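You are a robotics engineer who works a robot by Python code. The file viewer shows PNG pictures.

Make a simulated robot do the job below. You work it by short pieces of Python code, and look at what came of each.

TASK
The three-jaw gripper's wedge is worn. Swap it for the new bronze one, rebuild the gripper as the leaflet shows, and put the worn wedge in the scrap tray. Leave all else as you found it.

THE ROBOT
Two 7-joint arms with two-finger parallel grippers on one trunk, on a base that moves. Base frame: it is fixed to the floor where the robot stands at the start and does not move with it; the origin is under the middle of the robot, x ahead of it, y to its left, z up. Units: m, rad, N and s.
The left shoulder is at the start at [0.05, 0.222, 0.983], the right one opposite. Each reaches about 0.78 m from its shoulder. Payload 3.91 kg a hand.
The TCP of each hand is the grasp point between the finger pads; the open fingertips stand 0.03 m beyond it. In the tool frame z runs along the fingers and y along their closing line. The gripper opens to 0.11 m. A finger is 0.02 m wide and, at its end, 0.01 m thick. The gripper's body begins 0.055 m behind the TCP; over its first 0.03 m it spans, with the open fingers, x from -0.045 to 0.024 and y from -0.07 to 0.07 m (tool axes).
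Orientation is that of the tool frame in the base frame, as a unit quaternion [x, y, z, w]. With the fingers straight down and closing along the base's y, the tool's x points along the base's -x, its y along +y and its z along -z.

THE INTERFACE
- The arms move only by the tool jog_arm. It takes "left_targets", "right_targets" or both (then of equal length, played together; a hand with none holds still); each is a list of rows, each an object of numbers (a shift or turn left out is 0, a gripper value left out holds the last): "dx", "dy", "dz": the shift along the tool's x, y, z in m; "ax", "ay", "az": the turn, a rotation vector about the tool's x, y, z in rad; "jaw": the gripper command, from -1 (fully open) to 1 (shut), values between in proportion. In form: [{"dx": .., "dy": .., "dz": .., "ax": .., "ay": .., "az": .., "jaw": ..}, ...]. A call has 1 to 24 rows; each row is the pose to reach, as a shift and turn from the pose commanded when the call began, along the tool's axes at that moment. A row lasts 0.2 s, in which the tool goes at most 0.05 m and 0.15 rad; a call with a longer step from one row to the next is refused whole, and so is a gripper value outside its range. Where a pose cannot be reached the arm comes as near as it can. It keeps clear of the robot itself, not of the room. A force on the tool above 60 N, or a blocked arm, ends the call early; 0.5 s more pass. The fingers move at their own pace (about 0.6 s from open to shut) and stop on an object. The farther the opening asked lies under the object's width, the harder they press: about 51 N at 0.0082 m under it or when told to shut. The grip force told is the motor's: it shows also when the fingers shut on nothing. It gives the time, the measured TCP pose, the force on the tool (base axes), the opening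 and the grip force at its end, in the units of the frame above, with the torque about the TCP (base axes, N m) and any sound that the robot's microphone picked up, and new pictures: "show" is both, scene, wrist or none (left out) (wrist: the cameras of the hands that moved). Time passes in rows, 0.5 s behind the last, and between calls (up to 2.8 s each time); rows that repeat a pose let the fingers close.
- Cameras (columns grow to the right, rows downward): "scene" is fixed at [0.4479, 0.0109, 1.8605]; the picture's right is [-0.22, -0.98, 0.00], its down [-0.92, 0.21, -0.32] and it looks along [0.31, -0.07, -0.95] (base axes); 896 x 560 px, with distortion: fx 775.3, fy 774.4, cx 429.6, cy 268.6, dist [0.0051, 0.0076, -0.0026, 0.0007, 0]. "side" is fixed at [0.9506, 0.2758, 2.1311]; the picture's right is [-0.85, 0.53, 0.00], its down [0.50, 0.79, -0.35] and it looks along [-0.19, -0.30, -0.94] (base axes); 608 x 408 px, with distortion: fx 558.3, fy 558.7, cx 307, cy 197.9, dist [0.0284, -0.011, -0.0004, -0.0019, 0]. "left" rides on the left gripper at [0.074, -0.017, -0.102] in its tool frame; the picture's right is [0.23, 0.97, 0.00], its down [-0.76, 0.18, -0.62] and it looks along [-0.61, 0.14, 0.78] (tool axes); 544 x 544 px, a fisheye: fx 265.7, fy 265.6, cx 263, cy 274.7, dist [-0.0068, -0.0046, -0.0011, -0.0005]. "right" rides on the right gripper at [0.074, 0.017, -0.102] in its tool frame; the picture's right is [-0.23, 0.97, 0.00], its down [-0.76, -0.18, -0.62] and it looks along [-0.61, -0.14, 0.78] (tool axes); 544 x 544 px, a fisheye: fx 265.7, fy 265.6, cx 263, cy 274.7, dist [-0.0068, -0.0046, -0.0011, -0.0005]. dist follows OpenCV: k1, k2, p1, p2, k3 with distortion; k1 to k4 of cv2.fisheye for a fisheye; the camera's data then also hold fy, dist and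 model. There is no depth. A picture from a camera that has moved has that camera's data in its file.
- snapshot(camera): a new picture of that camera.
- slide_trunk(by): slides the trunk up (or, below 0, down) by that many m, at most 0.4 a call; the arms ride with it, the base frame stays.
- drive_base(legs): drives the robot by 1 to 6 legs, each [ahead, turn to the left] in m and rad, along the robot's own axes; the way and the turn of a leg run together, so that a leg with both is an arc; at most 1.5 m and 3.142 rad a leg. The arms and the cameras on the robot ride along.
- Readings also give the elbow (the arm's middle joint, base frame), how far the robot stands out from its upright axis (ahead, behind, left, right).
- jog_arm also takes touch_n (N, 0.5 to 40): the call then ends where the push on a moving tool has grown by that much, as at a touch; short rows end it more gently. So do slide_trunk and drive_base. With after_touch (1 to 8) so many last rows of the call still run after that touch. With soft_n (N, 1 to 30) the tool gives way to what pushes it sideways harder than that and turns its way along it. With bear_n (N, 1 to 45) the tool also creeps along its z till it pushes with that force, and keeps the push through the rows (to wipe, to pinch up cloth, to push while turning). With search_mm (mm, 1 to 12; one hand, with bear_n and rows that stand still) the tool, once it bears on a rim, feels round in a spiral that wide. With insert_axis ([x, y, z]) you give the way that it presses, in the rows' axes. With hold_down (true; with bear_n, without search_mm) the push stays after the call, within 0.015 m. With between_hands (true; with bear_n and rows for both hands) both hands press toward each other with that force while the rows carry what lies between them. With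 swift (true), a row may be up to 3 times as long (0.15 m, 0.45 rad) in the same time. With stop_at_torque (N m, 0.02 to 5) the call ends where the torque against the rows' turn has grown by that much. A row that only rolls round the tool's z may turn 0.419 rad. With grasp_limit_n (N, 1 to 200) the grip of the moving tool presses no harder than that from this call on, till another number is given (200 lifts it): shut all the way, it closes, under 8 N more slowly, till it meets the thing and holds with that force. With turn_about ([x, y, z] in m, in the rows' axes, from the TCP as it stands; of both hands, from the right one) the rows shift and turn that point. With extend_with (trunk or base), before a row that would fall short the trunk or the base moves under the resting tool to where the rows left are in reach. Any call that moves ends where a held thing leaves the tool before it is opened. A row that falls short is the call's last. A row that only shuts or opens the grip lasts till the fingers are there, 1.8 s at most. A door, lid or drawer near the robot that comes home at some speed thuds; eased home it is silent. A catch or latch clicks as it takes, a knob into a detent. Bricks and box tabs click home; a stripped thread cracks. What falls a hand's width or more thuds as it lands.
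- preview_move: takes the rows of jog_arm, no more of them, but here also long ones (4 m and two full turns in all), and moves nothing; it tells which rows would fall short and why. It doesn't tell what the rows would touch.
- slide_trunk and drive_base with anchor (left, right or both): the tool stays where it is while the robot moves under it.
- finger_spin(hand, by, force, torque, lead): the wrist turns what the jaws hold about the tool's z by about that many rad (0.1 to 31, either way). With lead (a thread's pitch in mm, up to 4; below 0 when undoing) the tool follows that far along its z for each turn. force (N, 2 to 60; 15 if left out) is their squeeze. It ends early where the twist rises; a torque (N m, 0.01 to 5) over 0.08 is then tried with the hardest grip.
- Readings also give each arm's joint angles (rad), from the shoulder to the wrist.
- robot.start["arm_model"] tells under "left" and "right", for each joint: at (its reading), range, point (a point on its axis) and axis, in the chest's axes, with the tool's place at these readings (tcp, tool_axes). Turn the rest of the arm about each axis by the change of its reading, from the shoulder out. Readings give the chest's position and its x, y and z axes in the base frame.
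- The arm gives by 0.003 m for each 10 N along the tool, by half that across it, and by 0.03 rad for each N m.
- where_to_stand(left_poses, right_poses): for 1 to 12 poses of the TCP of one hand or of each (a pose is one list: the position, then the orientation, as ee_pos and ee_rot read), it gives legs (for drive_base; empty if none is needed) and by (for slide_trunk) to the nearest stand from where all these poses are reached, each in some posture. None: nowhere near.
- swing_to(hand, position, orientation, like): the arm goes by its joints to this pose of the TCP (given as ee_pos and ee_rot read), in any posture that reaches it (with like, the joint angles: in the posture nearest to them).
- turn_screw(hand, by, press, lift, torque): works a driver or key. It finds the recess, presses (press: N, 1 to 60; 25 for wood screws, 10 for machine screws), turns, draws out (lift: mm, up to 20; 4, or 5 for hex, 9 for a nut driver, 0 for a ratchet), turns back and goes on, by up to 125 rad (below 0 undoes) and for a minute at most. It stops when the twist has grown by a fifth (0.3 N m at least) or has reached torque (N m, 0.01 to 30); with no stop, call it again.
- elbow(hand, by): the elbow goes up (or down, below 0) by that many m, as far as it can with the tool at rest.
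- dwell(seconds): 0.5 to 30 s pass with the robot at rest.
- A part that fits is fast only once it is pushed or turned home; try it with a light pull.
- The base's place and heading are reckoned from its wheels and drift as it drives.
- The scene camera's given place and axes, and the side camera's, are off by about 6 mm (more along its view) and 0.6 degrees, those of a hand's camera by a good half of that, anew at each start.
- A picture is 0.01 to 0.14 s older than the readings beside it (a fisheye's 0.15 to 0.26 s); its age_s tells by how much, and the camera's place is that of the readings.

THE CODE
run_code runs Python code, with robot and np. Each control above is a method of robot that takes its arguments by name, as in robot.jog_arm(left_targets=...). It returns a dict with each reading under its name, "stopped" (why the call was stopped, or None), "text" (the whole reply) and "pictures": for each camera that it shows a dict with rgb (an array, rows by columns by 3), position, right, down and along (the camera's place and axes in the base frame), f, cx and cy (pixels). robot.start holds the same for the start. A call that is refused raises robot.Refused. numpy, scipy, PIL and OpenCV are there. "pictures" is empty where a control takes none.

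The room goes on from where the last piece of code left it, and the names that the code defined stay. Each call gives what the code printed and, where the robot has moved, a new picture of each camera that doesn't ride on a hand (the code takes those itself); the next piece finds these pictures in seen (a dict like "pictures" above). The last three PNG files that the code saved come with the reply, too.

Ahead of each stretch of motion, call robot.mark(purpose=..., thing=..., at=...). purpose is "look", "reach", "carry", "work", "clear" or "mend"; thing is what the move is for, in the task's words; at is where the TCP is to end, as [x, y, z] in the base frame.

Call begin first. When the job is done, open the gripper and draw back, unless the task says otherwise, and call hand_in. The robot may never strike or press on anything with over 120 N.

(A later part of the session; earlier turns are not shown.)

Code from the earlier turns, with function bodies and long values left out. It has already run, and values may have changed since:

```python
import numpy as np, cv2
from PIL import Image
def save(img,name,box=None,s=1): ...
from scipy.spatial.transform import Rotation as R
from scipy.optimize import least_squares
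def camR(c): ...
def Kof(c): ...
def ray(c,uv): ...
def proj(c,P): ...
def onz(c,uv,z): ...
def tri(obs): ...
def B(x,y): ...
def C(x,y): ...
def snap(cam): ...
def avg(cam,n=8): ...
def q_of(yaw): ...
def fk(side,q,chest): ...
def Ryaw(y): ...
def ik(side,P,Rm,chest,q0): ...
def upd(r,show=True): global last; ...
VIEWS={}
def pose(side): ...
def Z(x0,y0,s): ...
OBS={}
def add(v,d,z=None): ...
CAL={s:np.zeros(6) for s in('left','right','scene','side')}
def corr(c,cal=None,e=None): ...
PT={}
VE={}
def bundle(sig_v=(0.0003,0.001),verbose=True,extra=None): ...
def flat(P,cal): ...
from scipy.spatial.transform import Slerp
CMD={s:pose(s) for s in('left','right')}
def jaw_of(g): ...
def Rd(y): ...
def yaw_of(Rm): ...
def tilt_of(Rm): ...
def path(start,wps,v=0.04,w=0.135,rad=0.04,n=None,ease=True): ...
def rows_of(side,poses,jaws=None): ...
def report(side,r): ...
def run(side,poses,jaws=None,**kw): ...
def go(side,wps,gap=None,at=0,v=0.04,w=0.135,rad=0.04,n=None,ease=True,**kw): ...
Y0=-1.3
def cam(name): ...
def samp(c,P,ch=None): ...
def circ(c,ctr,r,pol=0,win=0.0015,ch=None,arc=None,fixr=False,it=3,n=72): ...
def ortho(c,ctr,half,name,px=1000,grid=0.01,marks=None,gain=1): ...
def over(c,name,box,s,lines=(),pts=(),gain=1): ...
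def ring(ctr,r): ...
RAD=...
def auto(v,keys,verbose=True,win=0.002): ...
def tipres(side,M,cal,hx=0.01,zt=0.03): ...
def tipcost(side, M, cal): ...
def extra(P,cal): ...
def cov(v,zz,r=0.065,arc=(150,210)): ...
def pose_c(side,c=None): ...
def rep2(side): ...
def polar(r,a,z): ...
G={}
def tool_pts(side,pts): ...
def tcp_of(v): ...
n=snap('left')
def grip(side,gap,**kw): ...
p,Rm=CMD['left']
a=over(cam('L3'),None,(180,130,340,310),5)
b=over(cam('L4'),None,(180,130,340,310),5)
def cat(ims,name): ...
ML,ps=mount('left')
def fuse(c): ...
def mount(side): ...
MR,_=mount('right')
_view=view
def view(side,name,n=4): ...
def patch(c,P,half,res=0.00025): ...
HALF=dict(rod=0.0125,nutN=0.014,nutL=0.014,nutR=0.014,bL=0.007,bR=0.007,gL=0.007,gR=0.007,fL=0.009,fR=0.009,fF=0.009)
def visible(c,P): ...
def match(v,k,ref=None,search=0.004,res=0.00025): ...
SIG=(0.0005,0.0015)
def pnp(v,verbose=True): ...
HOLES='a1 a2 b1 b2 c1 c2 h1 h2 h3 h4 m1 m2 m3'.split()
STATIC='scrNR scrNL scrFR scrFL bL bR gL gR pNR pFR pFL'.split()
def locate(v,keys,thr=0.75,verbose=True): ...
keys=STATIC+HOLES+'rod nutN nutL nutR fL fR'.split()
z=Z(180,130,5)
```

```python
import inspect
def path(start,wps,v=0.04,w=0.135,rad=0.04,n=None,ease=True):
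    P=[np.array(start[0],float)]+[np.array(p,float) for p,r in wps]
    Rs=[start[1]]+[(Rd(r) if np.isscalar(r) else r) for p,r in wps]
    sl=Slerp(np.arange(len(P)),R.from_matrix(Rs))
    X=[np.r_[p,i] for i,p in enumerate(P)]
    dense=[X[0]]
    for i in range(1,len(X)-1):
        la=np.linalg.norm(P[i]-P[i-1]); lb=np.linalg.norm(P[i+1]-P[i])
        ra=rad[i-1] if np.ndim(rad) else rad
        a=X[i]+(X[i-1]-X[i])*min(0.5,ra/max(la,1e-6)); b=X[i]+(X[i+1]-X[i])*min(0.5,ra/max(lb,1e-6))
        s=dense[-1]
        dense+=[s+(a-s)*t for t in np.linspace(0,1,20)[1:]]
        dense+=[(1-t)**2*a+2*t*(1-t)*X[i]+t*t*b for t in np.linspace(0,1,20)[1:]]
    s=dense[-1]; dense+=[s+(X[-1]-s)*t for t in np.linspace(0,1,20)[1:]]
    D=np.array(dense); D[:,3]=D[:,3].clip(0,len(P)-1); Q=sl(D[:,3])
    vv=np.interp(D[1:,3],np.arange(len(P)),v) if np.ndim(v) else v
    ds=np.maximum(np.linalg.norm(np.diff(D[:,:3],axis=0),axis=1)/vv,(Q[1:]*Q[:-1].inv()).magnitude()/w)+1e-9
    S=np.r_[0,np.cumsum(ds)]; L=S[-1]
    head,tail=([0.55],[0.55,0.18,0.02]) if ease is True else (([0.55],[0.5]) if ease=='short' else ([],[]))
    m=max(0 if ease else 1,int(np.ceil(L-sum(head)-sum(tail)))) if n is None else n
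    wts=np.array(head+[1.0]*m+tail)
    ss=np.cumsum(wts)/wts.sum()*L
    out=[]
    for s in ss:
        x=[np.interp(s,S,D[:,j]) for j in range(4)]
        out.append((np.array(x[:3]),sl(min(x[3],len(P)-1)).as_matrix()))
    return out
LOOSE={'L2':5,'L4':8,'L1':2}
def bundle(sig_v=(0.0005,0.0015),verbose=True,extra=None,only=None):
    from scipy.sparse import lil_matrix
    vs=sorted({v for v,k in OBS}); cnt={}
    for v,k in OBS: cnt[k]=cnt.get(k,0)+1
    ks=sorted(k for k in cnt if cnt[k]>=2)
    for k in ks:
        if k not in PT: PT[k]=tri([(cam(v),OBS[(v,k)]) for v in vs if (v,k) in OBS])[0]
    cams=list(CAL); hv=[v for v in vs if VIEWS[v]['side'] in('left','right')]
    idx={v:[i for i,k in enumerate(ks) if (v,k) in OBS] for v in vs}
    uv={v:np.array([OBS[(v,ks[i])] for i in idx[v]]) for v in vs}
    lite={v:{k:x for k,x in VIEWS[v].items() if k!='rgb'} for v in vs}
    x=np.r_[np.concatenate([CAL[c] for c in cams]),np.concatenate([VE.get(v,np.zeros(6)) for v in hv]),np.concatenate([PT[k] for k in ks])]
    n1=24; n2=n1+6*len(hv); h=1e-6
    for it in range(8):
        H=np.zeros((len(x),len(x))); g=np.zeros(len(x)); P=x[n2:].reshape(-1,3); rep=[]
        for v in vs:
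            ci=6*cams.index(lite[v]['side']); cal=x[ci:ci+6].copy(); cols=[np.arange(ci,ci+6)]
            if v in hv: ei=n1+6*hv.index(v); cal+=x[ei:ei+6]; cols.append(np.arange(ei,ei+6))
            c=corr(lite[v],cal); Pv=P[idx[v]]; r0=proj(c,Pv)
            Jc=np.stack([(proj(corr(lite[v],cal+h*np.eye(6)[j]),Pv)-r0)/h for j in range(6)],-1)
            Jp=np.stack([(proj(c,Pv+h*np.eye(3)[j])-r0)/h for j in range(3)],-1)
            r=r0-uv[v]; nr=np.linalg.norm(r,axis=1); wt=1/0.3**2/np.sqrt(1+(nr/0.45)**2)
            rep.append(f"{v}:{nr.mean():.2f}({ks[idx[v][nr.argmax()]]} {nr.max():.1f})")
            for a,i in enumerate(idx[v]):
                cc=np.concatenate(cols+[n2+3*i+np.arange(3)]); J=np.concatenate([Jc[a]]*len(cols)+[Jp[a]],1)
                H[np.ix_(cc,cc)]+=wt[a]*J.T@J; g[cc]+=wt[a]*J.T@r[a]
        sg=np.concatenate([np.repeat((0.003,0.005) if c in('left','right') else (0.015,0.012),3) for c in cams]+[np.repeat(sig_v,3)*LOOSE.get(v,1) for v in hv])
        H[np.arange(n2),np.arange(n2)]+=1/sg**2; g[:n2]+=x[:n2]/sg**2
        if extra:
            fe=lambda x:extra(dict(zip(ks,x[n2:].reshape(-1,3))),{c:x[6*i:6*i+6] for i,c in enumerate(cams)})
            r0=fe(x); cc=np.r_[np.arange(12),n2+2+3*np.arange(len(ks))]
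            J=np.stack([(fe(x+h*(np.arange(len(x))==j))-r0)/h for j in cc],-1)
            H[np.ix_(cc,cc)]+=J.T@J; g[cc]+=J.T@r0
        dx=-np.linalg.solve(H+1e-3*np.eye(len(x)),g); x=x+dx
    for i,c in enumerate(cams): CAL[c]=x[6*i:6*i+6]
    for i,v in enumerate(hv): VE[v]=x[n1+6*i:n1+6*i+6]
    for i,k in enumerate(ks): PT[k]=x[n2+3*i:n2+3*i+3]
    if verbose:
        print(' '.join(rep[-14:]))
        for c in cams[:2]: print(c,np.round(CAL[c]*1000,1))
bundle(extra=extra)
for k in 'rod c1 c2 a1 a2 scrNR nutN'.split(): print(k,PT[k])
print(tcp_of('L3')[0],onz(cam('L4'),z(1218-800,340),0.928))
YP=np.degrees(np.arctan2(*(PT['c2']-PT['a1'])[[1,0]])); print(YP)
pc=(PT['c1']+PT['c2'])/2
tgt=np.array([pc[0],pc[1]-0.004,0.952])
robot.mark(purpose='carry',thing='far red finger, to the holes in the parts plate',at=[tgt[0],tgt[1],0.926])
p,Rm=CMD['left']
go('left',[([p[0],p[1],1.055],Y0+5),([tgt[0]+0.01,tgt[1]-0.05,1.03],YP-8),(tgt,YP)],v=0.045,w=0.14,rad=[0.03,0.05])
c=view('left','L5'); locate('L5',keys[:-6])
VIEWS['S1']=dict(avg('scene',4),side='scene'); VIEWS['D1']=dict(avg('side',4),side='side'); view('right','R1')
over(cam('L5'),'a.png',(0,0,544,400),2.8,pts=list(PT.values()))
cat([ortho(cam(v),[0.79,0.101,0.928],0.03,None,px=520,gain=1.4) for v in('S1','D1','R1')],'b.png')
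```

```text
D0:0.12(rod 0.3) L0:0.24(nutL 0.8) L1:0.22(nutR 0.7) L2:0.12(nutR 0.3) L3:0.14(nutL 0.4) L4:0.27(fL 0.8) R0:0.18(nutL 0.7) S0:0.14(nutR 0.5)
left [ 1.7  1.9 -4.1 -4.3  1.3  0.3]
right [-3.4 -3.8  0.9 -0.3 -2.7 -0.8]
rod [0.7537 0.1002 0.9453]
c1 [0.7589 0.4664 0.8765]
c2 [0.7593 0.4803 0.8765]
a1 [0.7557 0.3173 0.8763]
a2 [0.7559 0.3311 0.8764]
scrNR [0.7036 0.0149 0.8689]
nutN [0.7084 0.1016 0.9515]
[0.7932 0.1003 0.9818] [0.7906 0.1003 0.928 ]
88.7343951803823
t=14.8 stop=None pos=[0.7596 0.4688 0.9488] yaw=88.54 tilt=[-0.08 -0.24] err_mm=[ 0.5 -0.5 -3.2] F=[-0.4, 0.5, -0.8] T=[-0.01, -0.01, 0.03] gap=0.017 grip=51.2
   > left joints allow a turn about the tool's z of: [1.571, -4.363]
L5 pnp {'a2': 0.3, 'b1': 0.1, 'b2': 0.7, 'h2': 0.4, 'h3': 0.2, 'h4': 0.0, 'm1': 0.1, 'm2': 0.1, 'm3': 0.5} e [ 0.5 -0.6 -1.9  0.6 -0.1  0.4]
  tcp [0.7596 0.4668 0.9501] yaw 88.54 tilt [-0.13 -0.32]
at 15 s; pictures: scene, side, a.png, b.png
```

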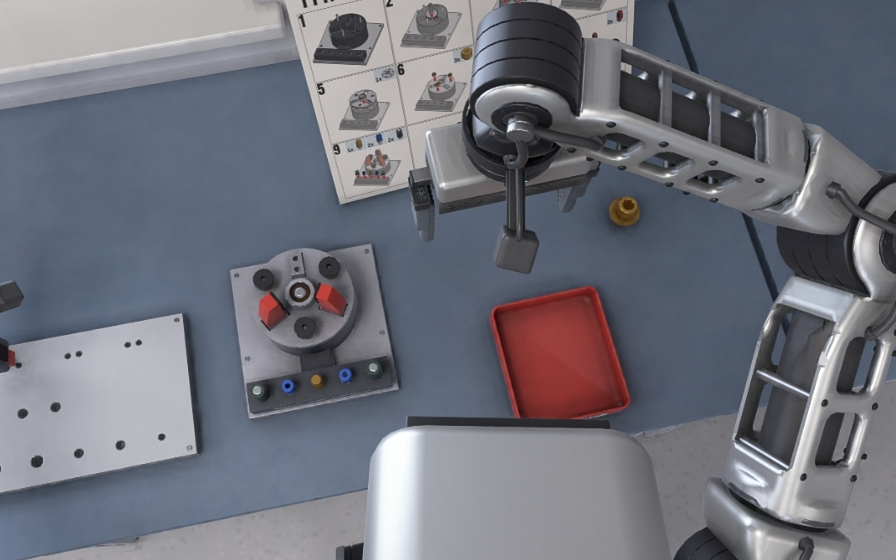

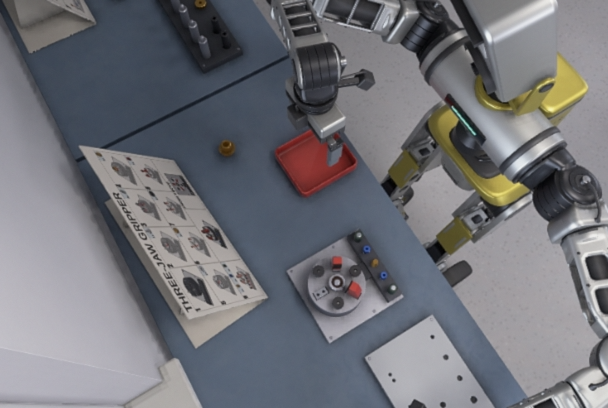

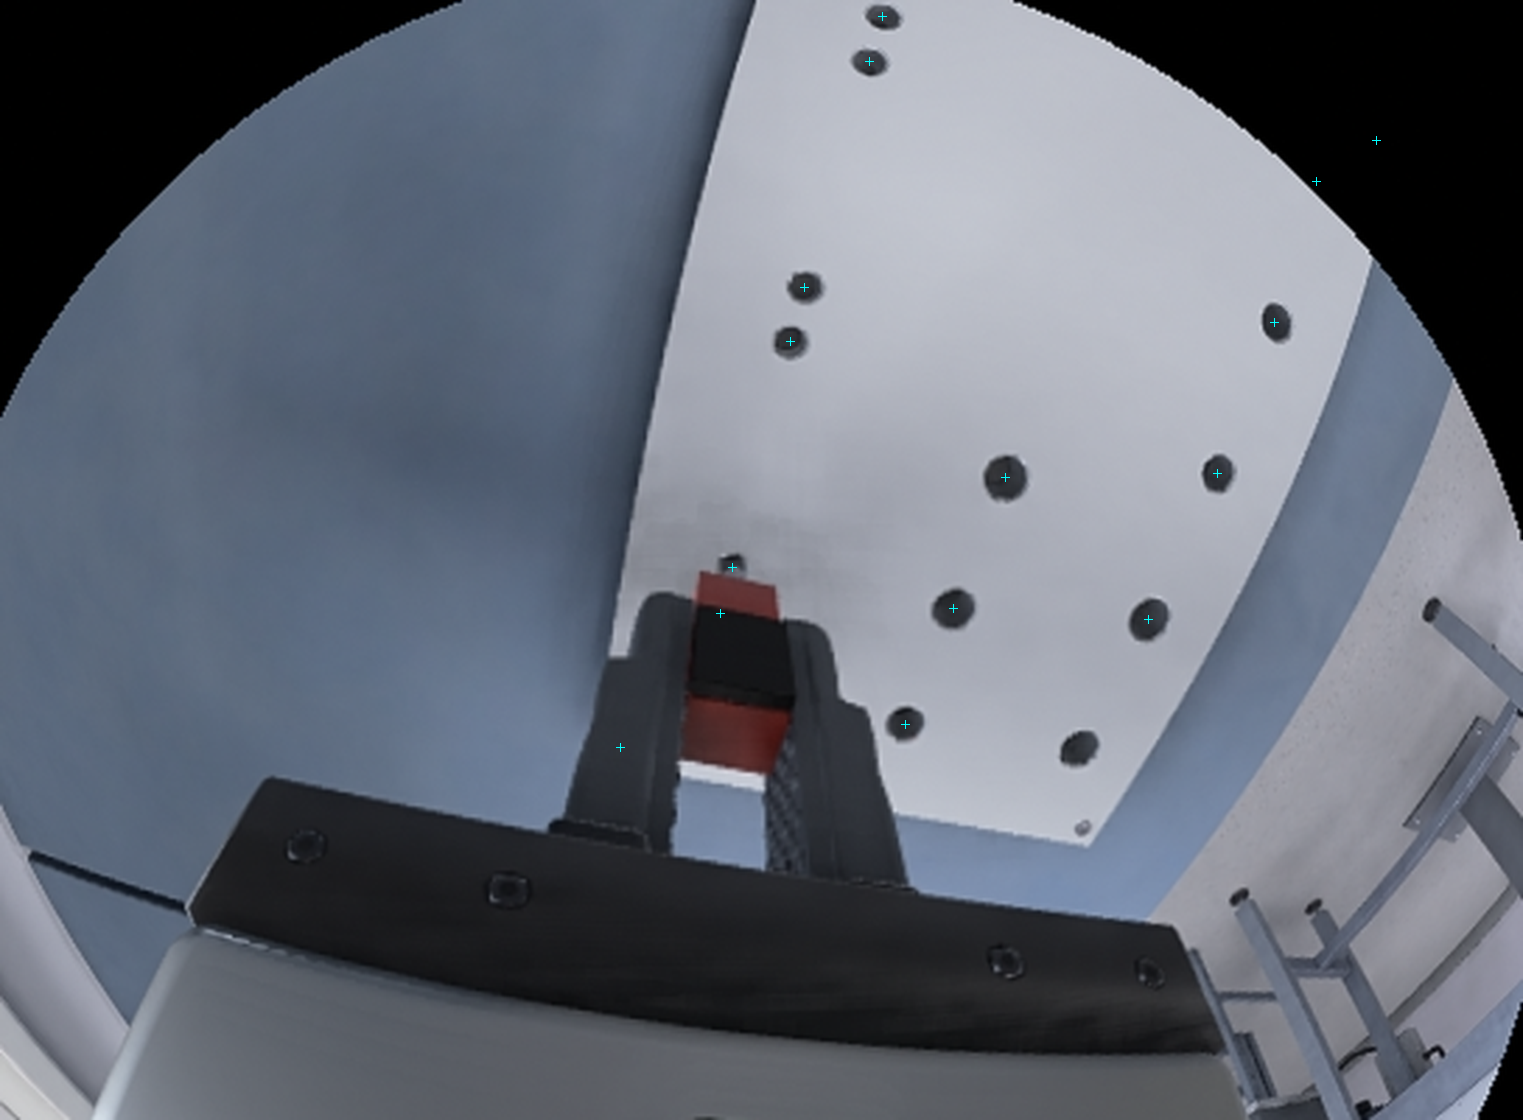

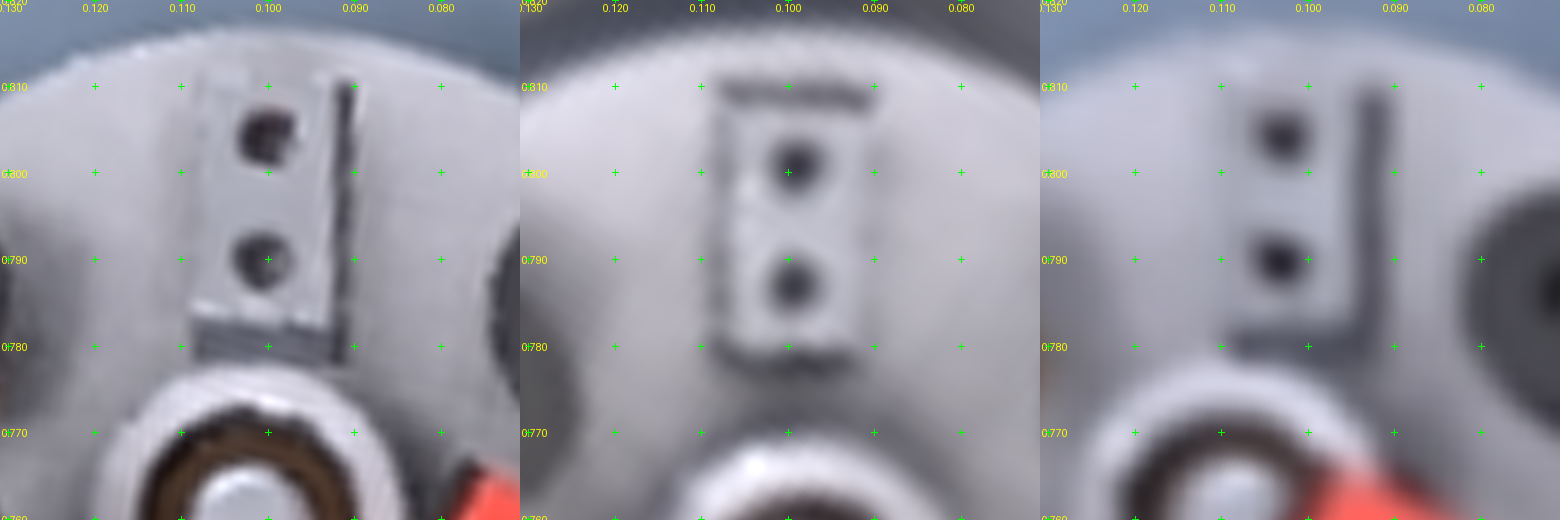

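```python
locate('R1',STATIC+HOLES+['rod','nutN','nutL','nutR'])
add('L5',dict(a1=(883,16.5),pNL=(1083,828)),Z(0,0,2.8)); auto('L5',['a1','a2','b1','b2','h2','h3','h4','m1','m2','m3'],win=0.0015)
RAD['h5']=0.007; PT['h5']=onz(cam('L5'),Z(0,0,2.8)(1079,748),PT['h4'][2]); auto('L5',['h5'])
for k,(x,y) in {'jF1':(0.7898,0.1008),'jF2':(0.804,0.1003)}.items():
    for v,v0,(dx,dy) in (('S1','S0',(0,0)),('D1','D0',(-0.003,-0.0015)),('R1','R1',(0,0.0025))):
        ctr,r,res=circ(cam(v),[x+dx,y+dy,0.928],0.0032,1,win=0.002); OBS[(v0,k)]=proj(cam(v),ctr); print(k,v,ctr,r,res)
OBS[('L4','jF1')]=np.array(Z(180,130,5)(1218-800,340))
bundle(extra=extra)
for k in 'rod jF1 jF2 c1 c2 scrNR nutN'.split(): print(k,PT[k])
p3,R3=tcp_of('L3'); p5,R5=tcp_of('L5'); print(p3,p5,VE['L5']*1000,tilt_of(R5),yaw_of(R5))
pins=(np.array([PT['jF1'],PT['jF2']])-p3)@R3; print('pins in tool',pins)
W=pins@R5.T+p5; print('pins now',W,'\nto holes',np.array([PT['c1'],PT['c2']])-W)
over(cam('L5'),'a.png',(235,180,295,240),16,lines=[ring(W[0]-[0,0,d],0.003) for d in (0.008,0.012)]+[ring(PT['c1'],0.0035)])
```

```text
R1 pnp {'scrNR': 0.1, 'scrNL': 0.1, 'scrFR': 0.5, 'bL': 0.2, 'bR': 0.1, 'gL': 0.1, 'gR': 0.2, 'pNR': 0.4, 'pFR': 0.1, 'a1': 0.2, 'a2': 0.1, 'b1': 0.1, 'b2': 0.2, 'c1': 0.1, 'c2': 0.1, 'rod': 0.2, 'nutN': 0.2, 'nutL': 0.7, 'nutR': 0.8} e [ 0.3  0.2  0.3 -1.1 -0.2 -0.7]
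  tcp [ 0.6911 -0.1019  1.2587] yaw 0.29 tilt [0.13 0.  ]
L5 {'a1': ([-0.2, 0.0], np.float64(3.7), np.float64(0.06)), 'a2': ([-0.0, 0.2], np.float64(3.73), np.float64(0.07)), 'b1': ([0.0, 0.1], np.float64(3.82), np.float64(0.18)), 'b2': ([-0.0, 0.5], np.float64(3.95), np.float64(0.14)), 'h2': ([-0.4, -0.2], np.float64(5.58), np.float64(0.11)), 'h3': ([-0.1, -0.2], np.float64(5.54), np.float64(0.14)), 'h4': ([-0.0, 0.0], np.float64(7.08), np.float64(0.13)), 'm1': ([0.0, -0.1], np.float64(5.98), np.float64(0.15)), 'm2': ([0.0, -0.0], np.float64(6.01), np.float64(0.09)), 'm3': ([0.3, -0.4], np.float64(5.93), np.float64(0.1))}
L5 {'h5': ([-0.1, -0.0], np.float64(6.99), np.float64(0.14))}
jF1 S1 [0.7898 0.1005 0.928 ] 0.0033451372205506864 0.15600477836686708
jF1 D1 [0.7871 0.0994 0.928 ] 0.002696357219721202 0.08397248115391093
jF1 R1 [0.7906 0.103  0.928 ] 0.0023990224955127803 0.07217579922164774
jF2 S1 [0.804  0.1001 0.928 ] 0.0032802900908027242 0.11608719210464595
jF2 D1 [0.8009 0.0991 0.928 ] 0.002533097431182165 0.05719083991844255
jF2 R1 [0.8049 0.1026 0.928 ] 0.002549075790468918 0.06198786539967109
D0:0.14(h3 0.3) L0:0.23(wedge 0.9) L1:0.22(nutR 0.8) L2:0.13(nutR 0.4) L3:0.16(nutL 0.5) L4:0.27(fL 0.9) L5:0.09(b2 0.2) R0:0.18(fL 0.8) R1:0.19(nutR 0.7) S0:0.16(fF 0.4)
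left [ 1.7  1.7 -4.2 -5.2  1.1 -0.2]
right [-3.5 -3.2  1.  -0.3 -2.9 -1.8]
rod [0.7538 0.1004 0.9446]
jF1 [0.7883 0.1001 0.9335]
jF2 [0.8021 0.0998 0.9335]
c1 [0.7591 0.4681 0.875 ]
c2 [0.7595 0.482  0.875 ]
scrNR [0.7038 0.0148 0.8676]
nutN [0.7084 0.1017 0.9507]
[0.7933 0.1005 0.9814] [0.7599 0.4681 0.9494] [-0.0596 -0.103  -0.4966  0.1352 -0.0303  0.0225] [-0.1211 -0.2972] 88.55953740236502
pins in tool [[ 0.0049 -0.0001  0.0478]
 [-0.009   0.      0.0479]]
pins now [[0.7598 0.463  0.9016]
 [0.76   0.4768 0.9014]] 
to holes [[-0.0006  0.0051 -0.0265]
 [-0.0006  0.0051 -0.0265]]
at 15 s; pictures: a.png
```

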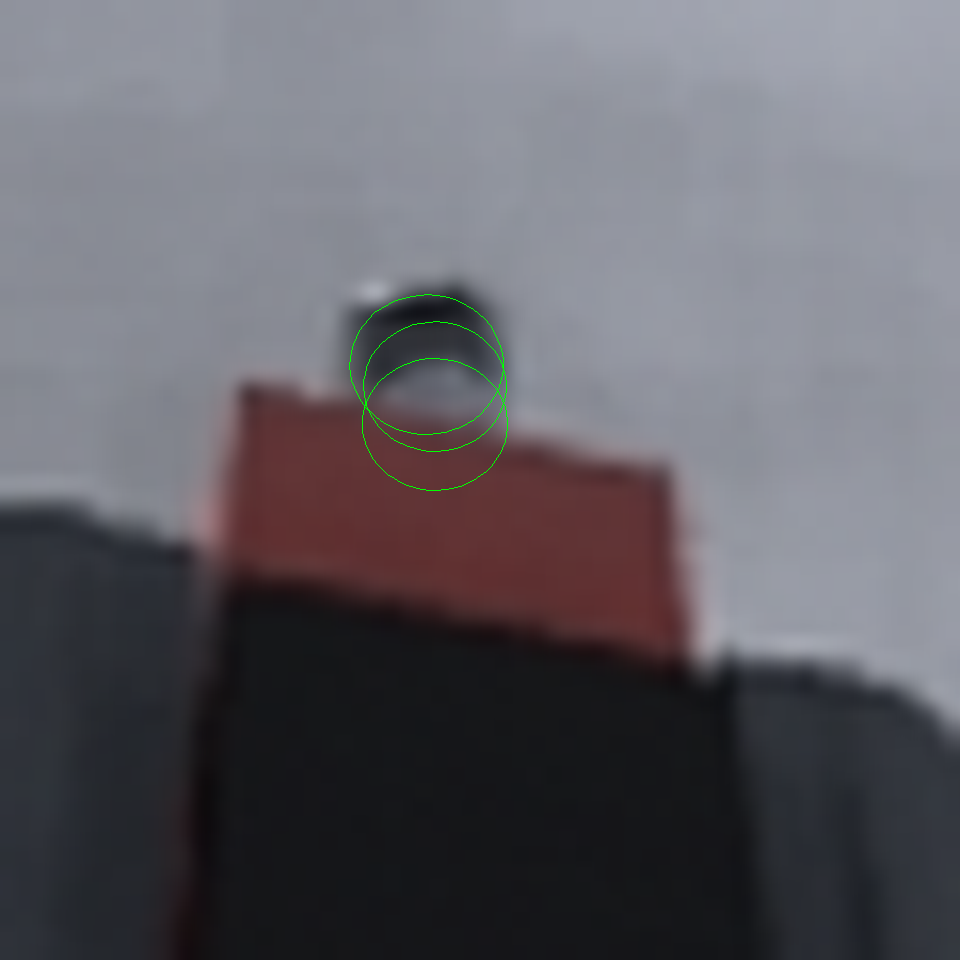

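```python
def tocmd(side,act,tgt):
    # commanded pose that should give the wanted true pose, given the true pose now
    pc,Rc=CMD[side]; Rt=Rd(tgt[1]) if np.isscalar(tgt[1]) else tgt[1]
    return pc+(np.array(tgt[0])-act[0]), Rt@act[1].T@Rc
PINS={'fF':pins}
def seat(pins,h1,h2,Rm):
    return (np.array(h1)+h2)/2-Rm@pins.mean(0),Rm
# finger stood upright in the pose R3; keep that tilt, turned by 90 deg
Rpark=R.from_euler('z',YP-Y0,degrees=True).as_matrix()@R3
T=seat(pins,PT['c1'],PT['c2'],Rpark); print(T[0],yaw_of(Rpark),tilt_of(Rpark))
go('left',[tocmd('left',(p5,R5),(T[0]+[0,0,0.0135],T[1]))],v=0.02)
view('left','L6'); act=locate('L6',STATIC+[h for h in HOLES if h not in('c1','c2')]+['h5'])
W=pins@act[1].T+act[0]; print('to holes',np.array([PT['c1'],PT['c2']])-W)
over(cam('L6'),'a.png',(235,180,295,240),16,lines=[ring(W[0]-[0,0,d],0.003) for d in (0.009,)]+[ring(PT['c1'],0.0035)])
```

```text
[0.7588 0.4732 0.9229] 88.42173017303577 [ 0.4841 -0.1864]
t=15.9 stop=None pos=[0.7588 0.4757 0.9372] yaw=88.38 tilt=[ 0.73 -0.09] err_mm=[ 0.8  1.3 -1.8] F=[0.1, 0.5, -1.9] T=[0.02, -0.04, 0.01] gap=0.017 grip=50.8
   > left joints allow a turn about the tool's z of: [1.396, -4.538]
L6 pnp {'a2': 0.1, 'b1': 0.1, 'b2': 0.2, 'h2': 0.4, 'h3': 0.2, 'h4': 0.2, 'm1': 0.3, 'm2': 0.3, 'm3': 0.2, 'h5': 0.1} e [-0.2 -2.  -0.2  0.4 -0.6 -2.3]
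  tcp [0.7592 0.4736 0.9358] yaw 88.49 tilt [ 0.76 -0.18]
to holes [[-0.0006 -0.0004 -0.013 ]
 [-0.0006 -0.0004 -0.013 ]]
at 16 s; pictures: scene, side, a.png
```

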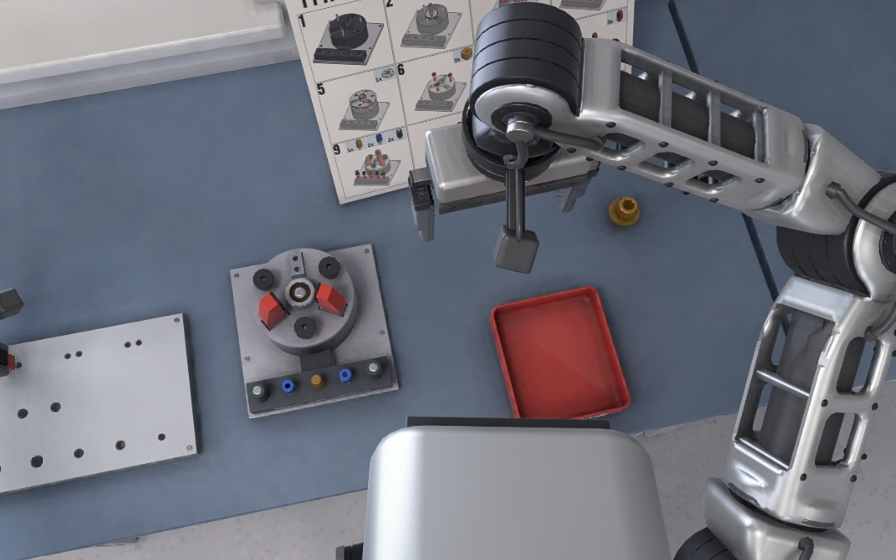

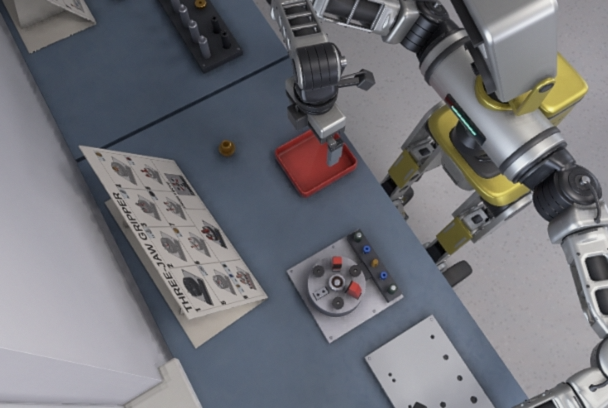

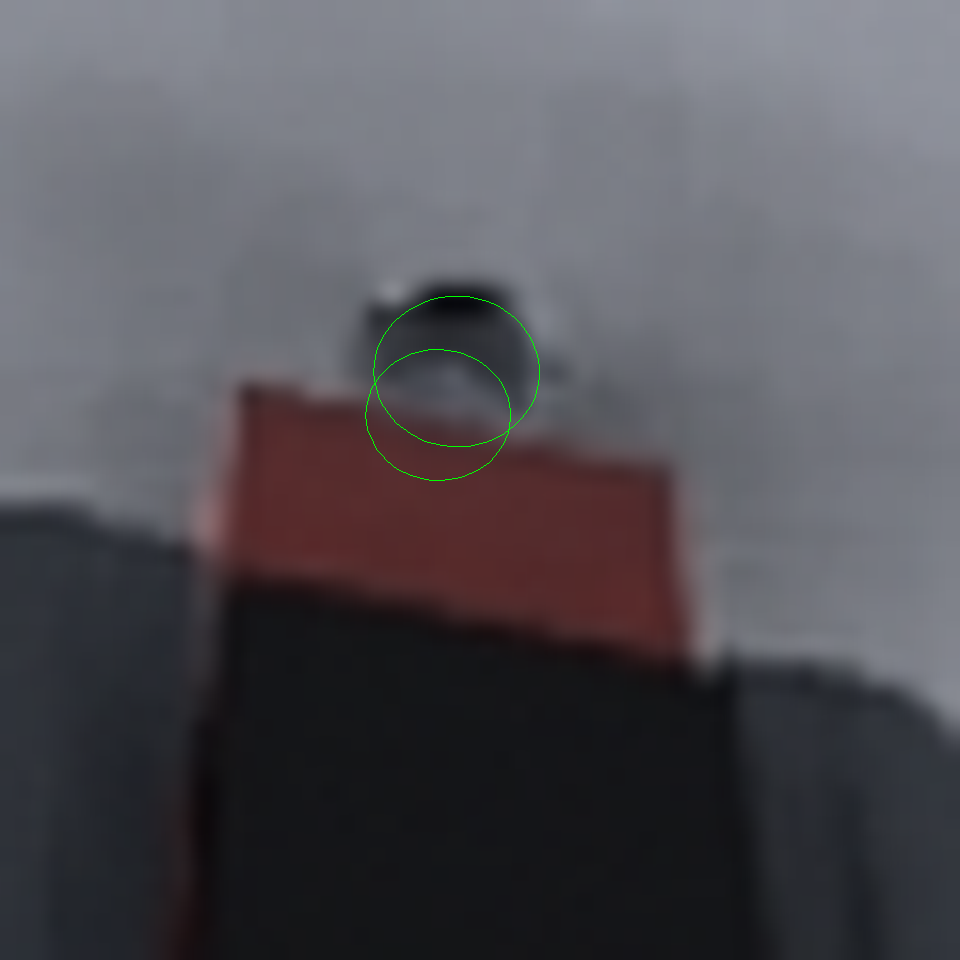

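```python
T=seat(pins,PT['c1'],PT['c2'],Rpark)
pc,Rc=tocmd('left',act,T)
run('left',[(np.r_[pc[:2],pc[2]+d],Rc) for d in (0.010,0.007,0.004,0.001,-0.001,-0.0025)],touch_n=5)
view('left','L7'); act=locate('L7',STATIC+[h for h in HOLES if h not in('c1','c2')]+['h5'])
W=pins@act[1].T+act[0]; print('to holes',np.array([PT['c1'],PT['c2']])-W)
over(cam('L7'),'a.png',(215,170,315,290),8)
```

```text
t=17.5 stop=None pos=[0.7582 0.4755 0.9235] yaw=88.54 tilt=[ 0.49 -0.01] err_mm=[ 0.6  1.5 -0. ] F=[-0.6, 0.7, 3.8] T=[-0.04, 0.1, 0.01] gap=0.017 grip=51.1
   > left joints allow a turn about the tool's z of: [1.396, -4.538]
L7 pnp {'b1': 0.2, 'b2': 0.1, 'h2': 0.2, 'h3': 0.2, 'h4': 0.1, 'm1': 0.2, 'm2': 0.3, 'm3': 0.6, 'h5': 0.4} e [-0.1 -1.1 -0.1  0.6 -1.4 -0.9]
  tcp [0.759  0.4737 0.9229] yaw 88.51 tilt [ 0.49 -0.09]
to holes [[-0.0002 -0.0006 -0.    ]
 [-0.0001 -0.0006 -0.    ]]
at 17 s; pictures: scene, side, a.png
```

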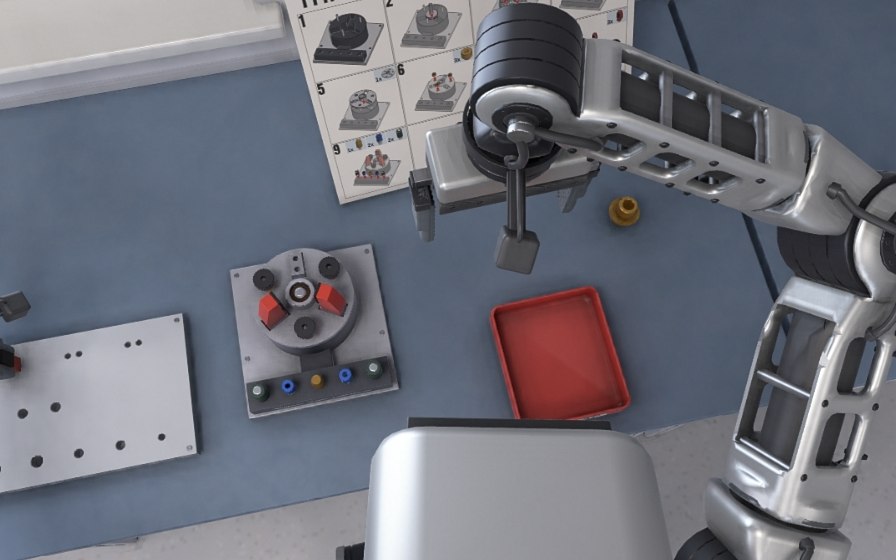

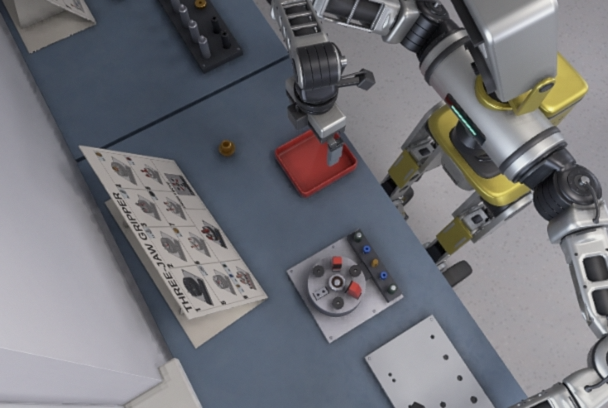

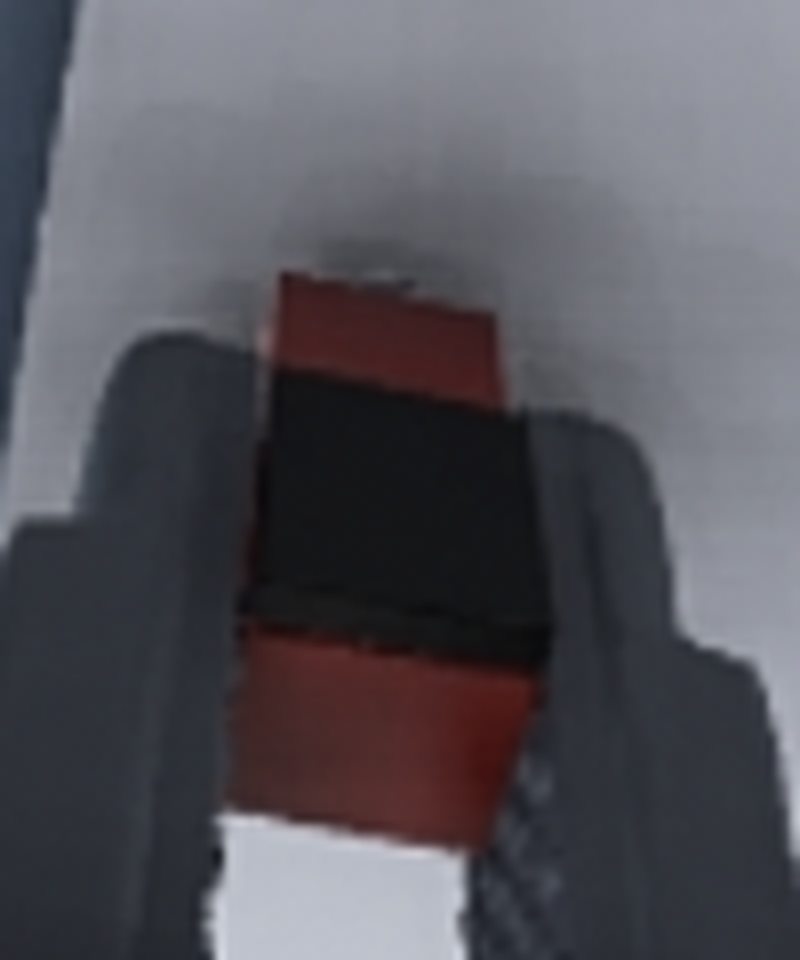

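```python
PARK={'fF':dict(cmd=CMD['left'],act=act,view='L7')}
GRAB={'fF':dict(cmd=G['fF'],act=(p3,R3),view='L3')}
CEN=PT['rod'][:2].copy()
robot.mark(purpose='clear',thing='far red finger',at=(CMD['left'][0]+[0,0,0.06]).tolist())
grip('left',0.036)
p,Rm=CMD['left']
g=polar(0.0395,120,0.9815)
robot.mark(purpose='reach',thing='left red finger of the gripper',at=g.tolist())
go('left',[([p[0],p[1],1.02],YP),([g[0]+0.005,g[1]+0.06,1.045],Y0+115),([g[0],g[1],1.028],Y0+120)],v=0.045,rad=[0.045,0.03])
view('left','L8'); act=locate('L8',STATIC+['rod','nutN','nutL','nutR','jF1','jF2','fR','fL']+HOLES[:2])
over(cam('L8'),'a.png',(60,0,500,330),3.3,pts=list(PT.values()))
ortho(cam('L8'),[CEN[0],CEN[1],PT['fF'][2]],0.06,'b.png',marks=[list(polar(r,a,0)[:2])+[0.001] for a in(120,240) for r in (0.03,0.044)])
```

```text
t=18.4 stop=None pos=[0.7581 0.4756 0.9235] yaw=88.38 tilt=[0.24 0.08] err_mm=[ 0.5  1.6 -0. ] F=[0.6, -0.2, -0.3] T=[0.02, 0.01, 0.01] gap=0.036 grip=0.1
   > left joints allow a turn about the tool's z of: [1.396, -4.538]
t=21.2 stop=None pos=[0.7343 0.1358 1.0286] yaw=118.41 tilt=[-0.06 -0.1 ] err_mm=[-0.6  0.8  0.6] F=[0.6, 0.2, 0.3] T=[-0.02, 0.04, 0.0] gap=0.036 grip=0.1
   > left joints allow a turn about the tool's z of: [2.967, -3.142]
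L8 pnp {'scrNR': 0.2, 'scrFR': 0.1, 'scrFL': 0.4, 'bL': 0.2, 'bR': 0.4, 'gR': 0.2, 'pFR': 0.1, 'rod': 0.0, 'nutL': 0.4, 'nutR': 0.3, 'jF1': 0.9, 'jF2': 0.1, 'fL': 1.0, 'a1': 0.1} e [ 0.4  0.3  0.6 -0.3 -0.8 -2.5]
  tcp [0.734  0.1358 1.0284] yaw 118.43 tilt [ 0.09 -0.01]
at 21 s; pictures: scene, side, a.png, b.png
```

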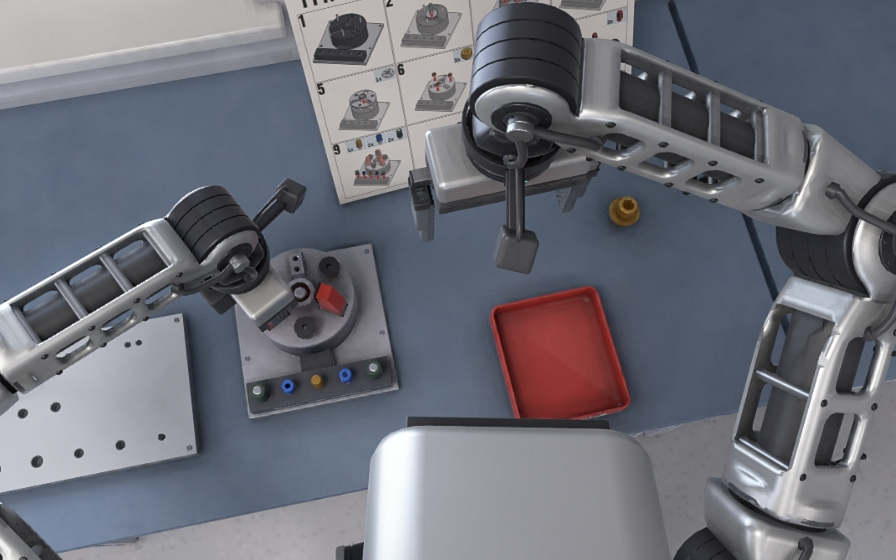

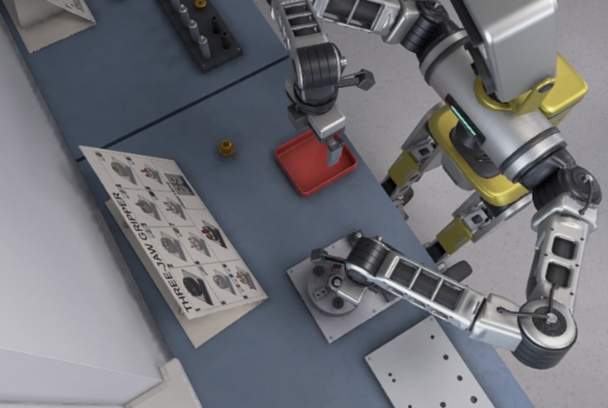

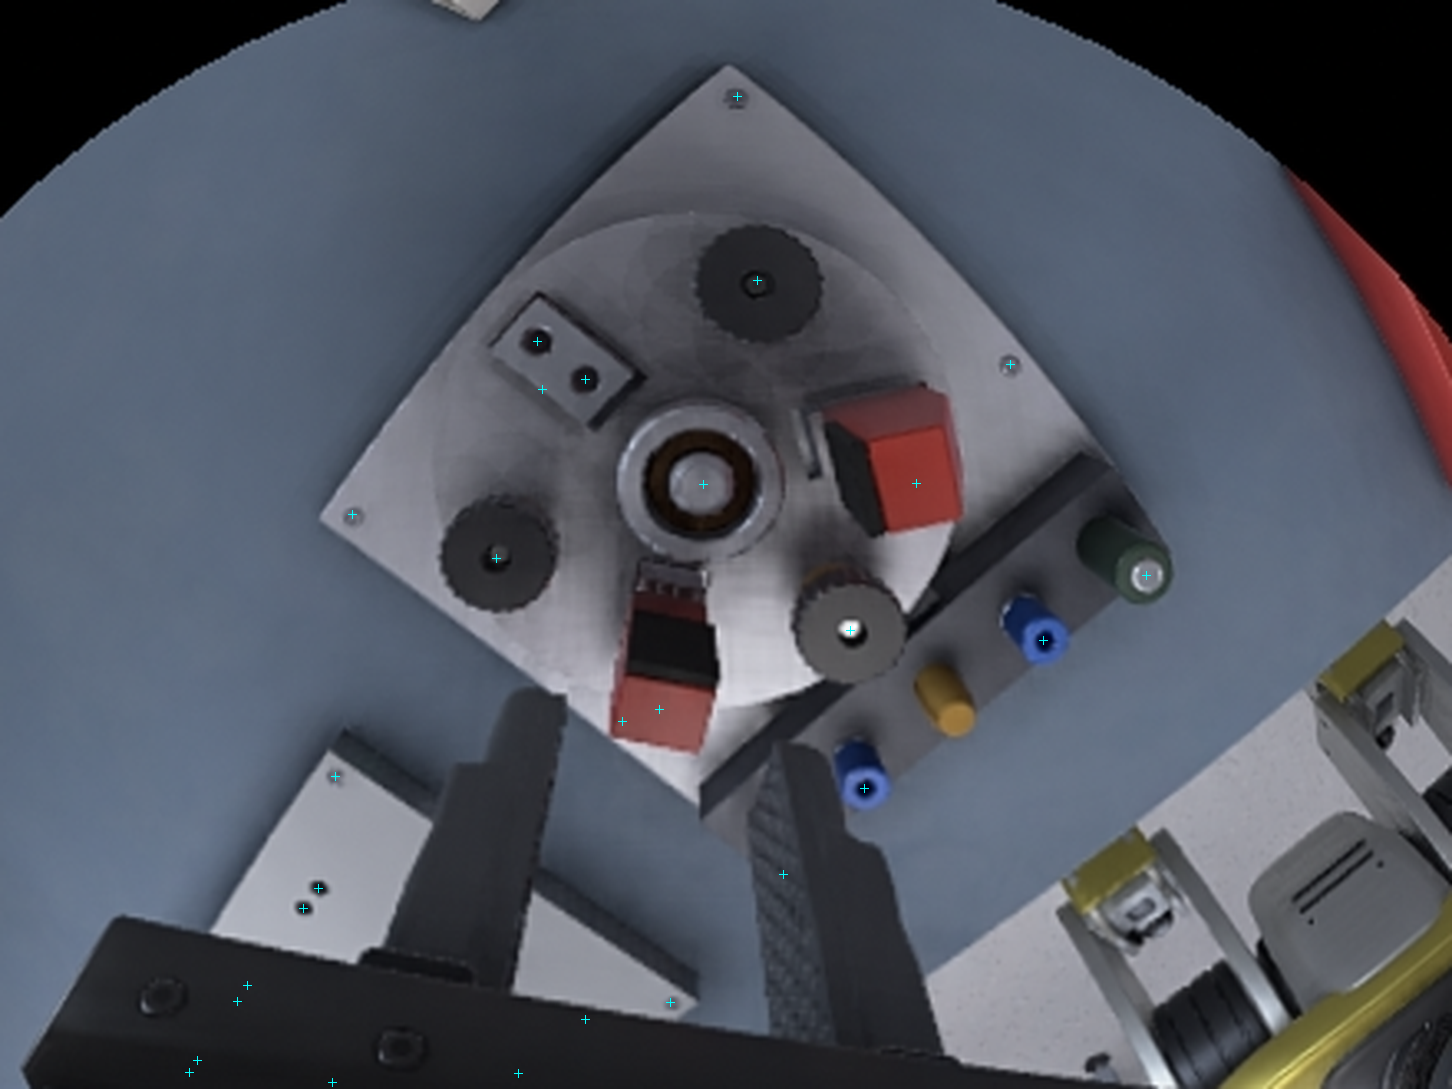

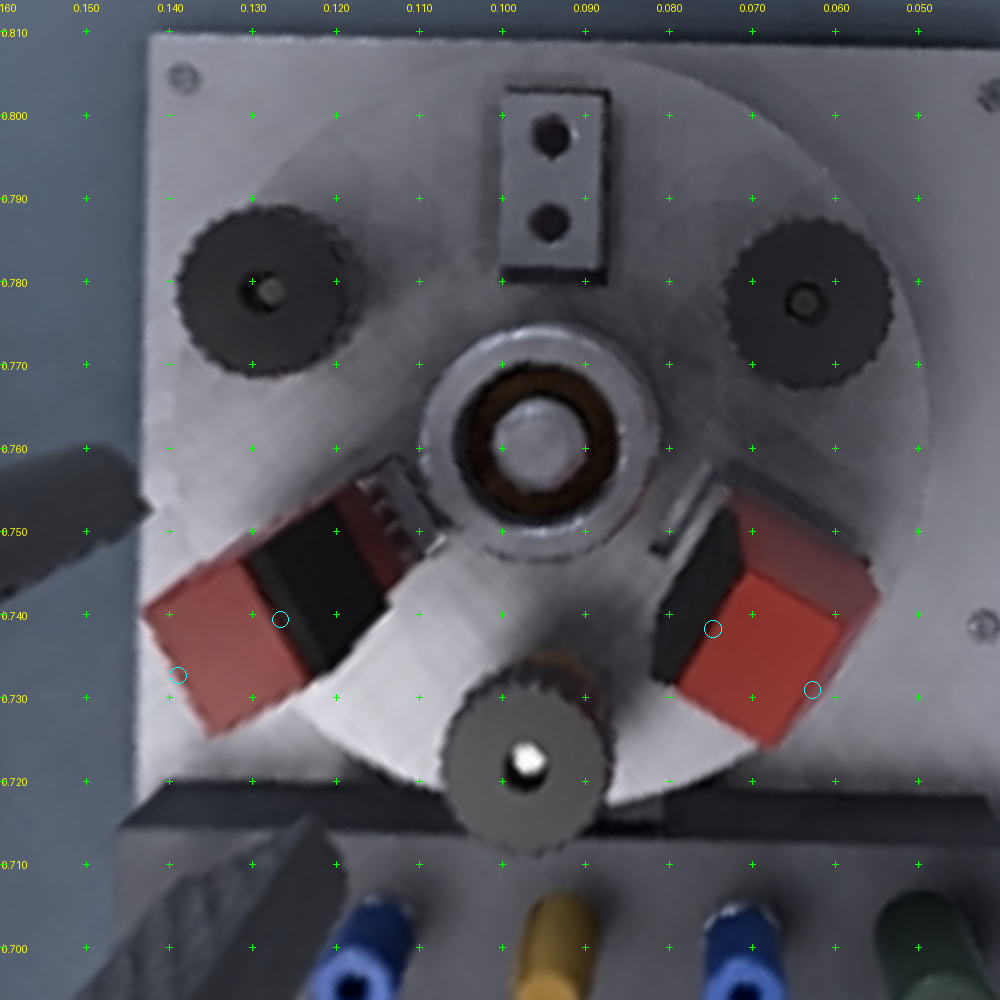

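```python
z=Z(60,0,3.3)
add('L8',dict(nutN=(851,633),nutL=(496,558),nutR=(758,283),fL=(664,713),fR=(915,480)),z)
RAD['jF1']=RAD['jF2']=0.0031; auto('L8',['jF1','jF2'],win=0.001)
bundle(extra=extra); CEN=PT['rod'][:2].copy()
for k in 'rod jF1 jF2 fF fL fR nutN nutL nutR'.split(): print(k,PT[k],'r %.1f az %.1f'%(np.linalg.norm(PT[k][:2]-CEN)*1000,np.degrees(np.arctan2(*(PT[k][:2]-CEN)[::-1]))))
```

```text
L8 {'jF1': ([0.1, 0.1], np.float64(3.12), np.float64(0.09)), 'jF2': ([0.1, 0.2], np.float64(3.17), np.float64(0.16))}
D0:0.14(rod 0.3) L0:0.24(wedge 0.9) L1:0.23(fL 1.0) L2:0.13(nutR 0.3) L3:0.17(nutL 0.6) L4:0.26(fR 0.9) L5:0.12(m3 0.2) L6:0.13(h2 0.3) L7:0.14(m3 0.3) L8:0.15(nutN 0.3) R0:0.21(fR 0.9) R1:0.19(nutR 0.8) S0:0.17(fF 0.4)
left [ 1.7  1.6 -4.2 -5.8  1.5 -1.6]
right [-3.6 -2.7  0.8  0.1 -2.1 -2.3]
rod [0.754  0.1006 0.9442] r 0.0 az 0.0
jF1 [0.7886 0.1005 0.9331] r 34.6 az -0.3
jF2 [0.8026 0.1002 0.933 ] r 48.6 az -0.5
fF [0.7915 0.1003 0.9844] r 37.5 az -0.6
fL [0.7365 0.1328 0.9852] r 36.7 az 118.6
fR [0.7351 0.0695 0.9847] r 36.4 az -121.2
nutN [0.7084 0.1019 0.9513] r 45.6 az 178.4
nutL [0.778  0.14   0.9528] r 46.2 az 58.6
nutR [0.7766 0.0604 0.9527] r 46.1 az -60.7
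at 21 s; pictures: none, as the robot has not moved
```

```python
CEN=np.array([0.7542,0.1007]); ZJ=0.9331
JH={'fF':np.array([PT['jF1'],PT['jF2']]),'fL':np.array([polar(r,120,ZJ) for r in(0.0345,0.0485)]),'fR':np.array([polar(r,240,ZJ) for r in(0.0345,0.0485)])}
AK=STATIC+['rod','nutN','nutL','nutR','jF1','jF2']+HOLES[:4]
PK=STATIC+HOLES+['h5']
nv=[9]
def look(keys,side='left',verbose=True):
    name=('L' if side=='left' else 'R')+str(nv[0]); nv[0]+=1
    view(side,name); return name,locate(name,keys,verbose=verbose)
act=tcp_of('L8')
g=polar(0.0395,120,0.9815)
go('left',[tocmd('left',act,(g,Y0+120))],v=0.025)
robot.mark(purpose='work',thing='pull the left red finger off its jaw',at=(g+[0,0,0.02]).tolist())
grip('left',0.0)
v,act=look(AK); GRAB['fL']=dict(cmd=CMD['left'],act=act,view=v)
PINS['fL']=(JH['fL']-act[0])@act[1]; print(PINS['fL'])
over(cam(v),'a.png',(180,130,340,310),5)
```

```text
t=22.7 stop=None pos=[0.7358 0.1347 0.979 ] yaw=118.66 tilt=[-0.06 -0.1 ] err_mm=[ 0.1  0.2 -1.7] F=[-0.8, -0.1, 0.6] T=[-0.01, -0.02, 0.01] gap=0.036 grip=0.1
   > left joints allow a turn about the tool's z of: [2.967, -3.142]
t=23.2 stop=None pos=[0.7358 0.1349 0.979 ] yaw=118.66 tilt=[-0.06 -0.1 ] err_mm=[ 0.1  0.4 -1.7] F=[0.1, 0.3, 1.3] T=[0.01, -0.01, 0.03] gap=0.0173 grip=51.2
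   > left joints allow a turn about the tool's z of: [2.967, -3.142]
L9 pnp {'scrNR': 0.1, 'scrFR': 0.3, 'scrFL': 0.1, 'bL': 0.2, 'bR': 0.2, 'gR': 0.2, 'pFR': 0.2, 'rod': 0.3, 'nutN': 0.3, 'nutL': 0.3, 'nutR': 0.5, 'jF1': 0.2, 'jF2': 0.2} e [ 0.3  0.1  0.1  0.4  0.  -2.1]
  tcp [0.7357 0.1344 0.9793] yaw 118.86 tilt [ 0.08 -0.14]
[[ 0.0039 -0.      0.0463]
 [-0.0101 -0.0001  0.0462]]
at 23 s; pictures: scene, side, a.png
```

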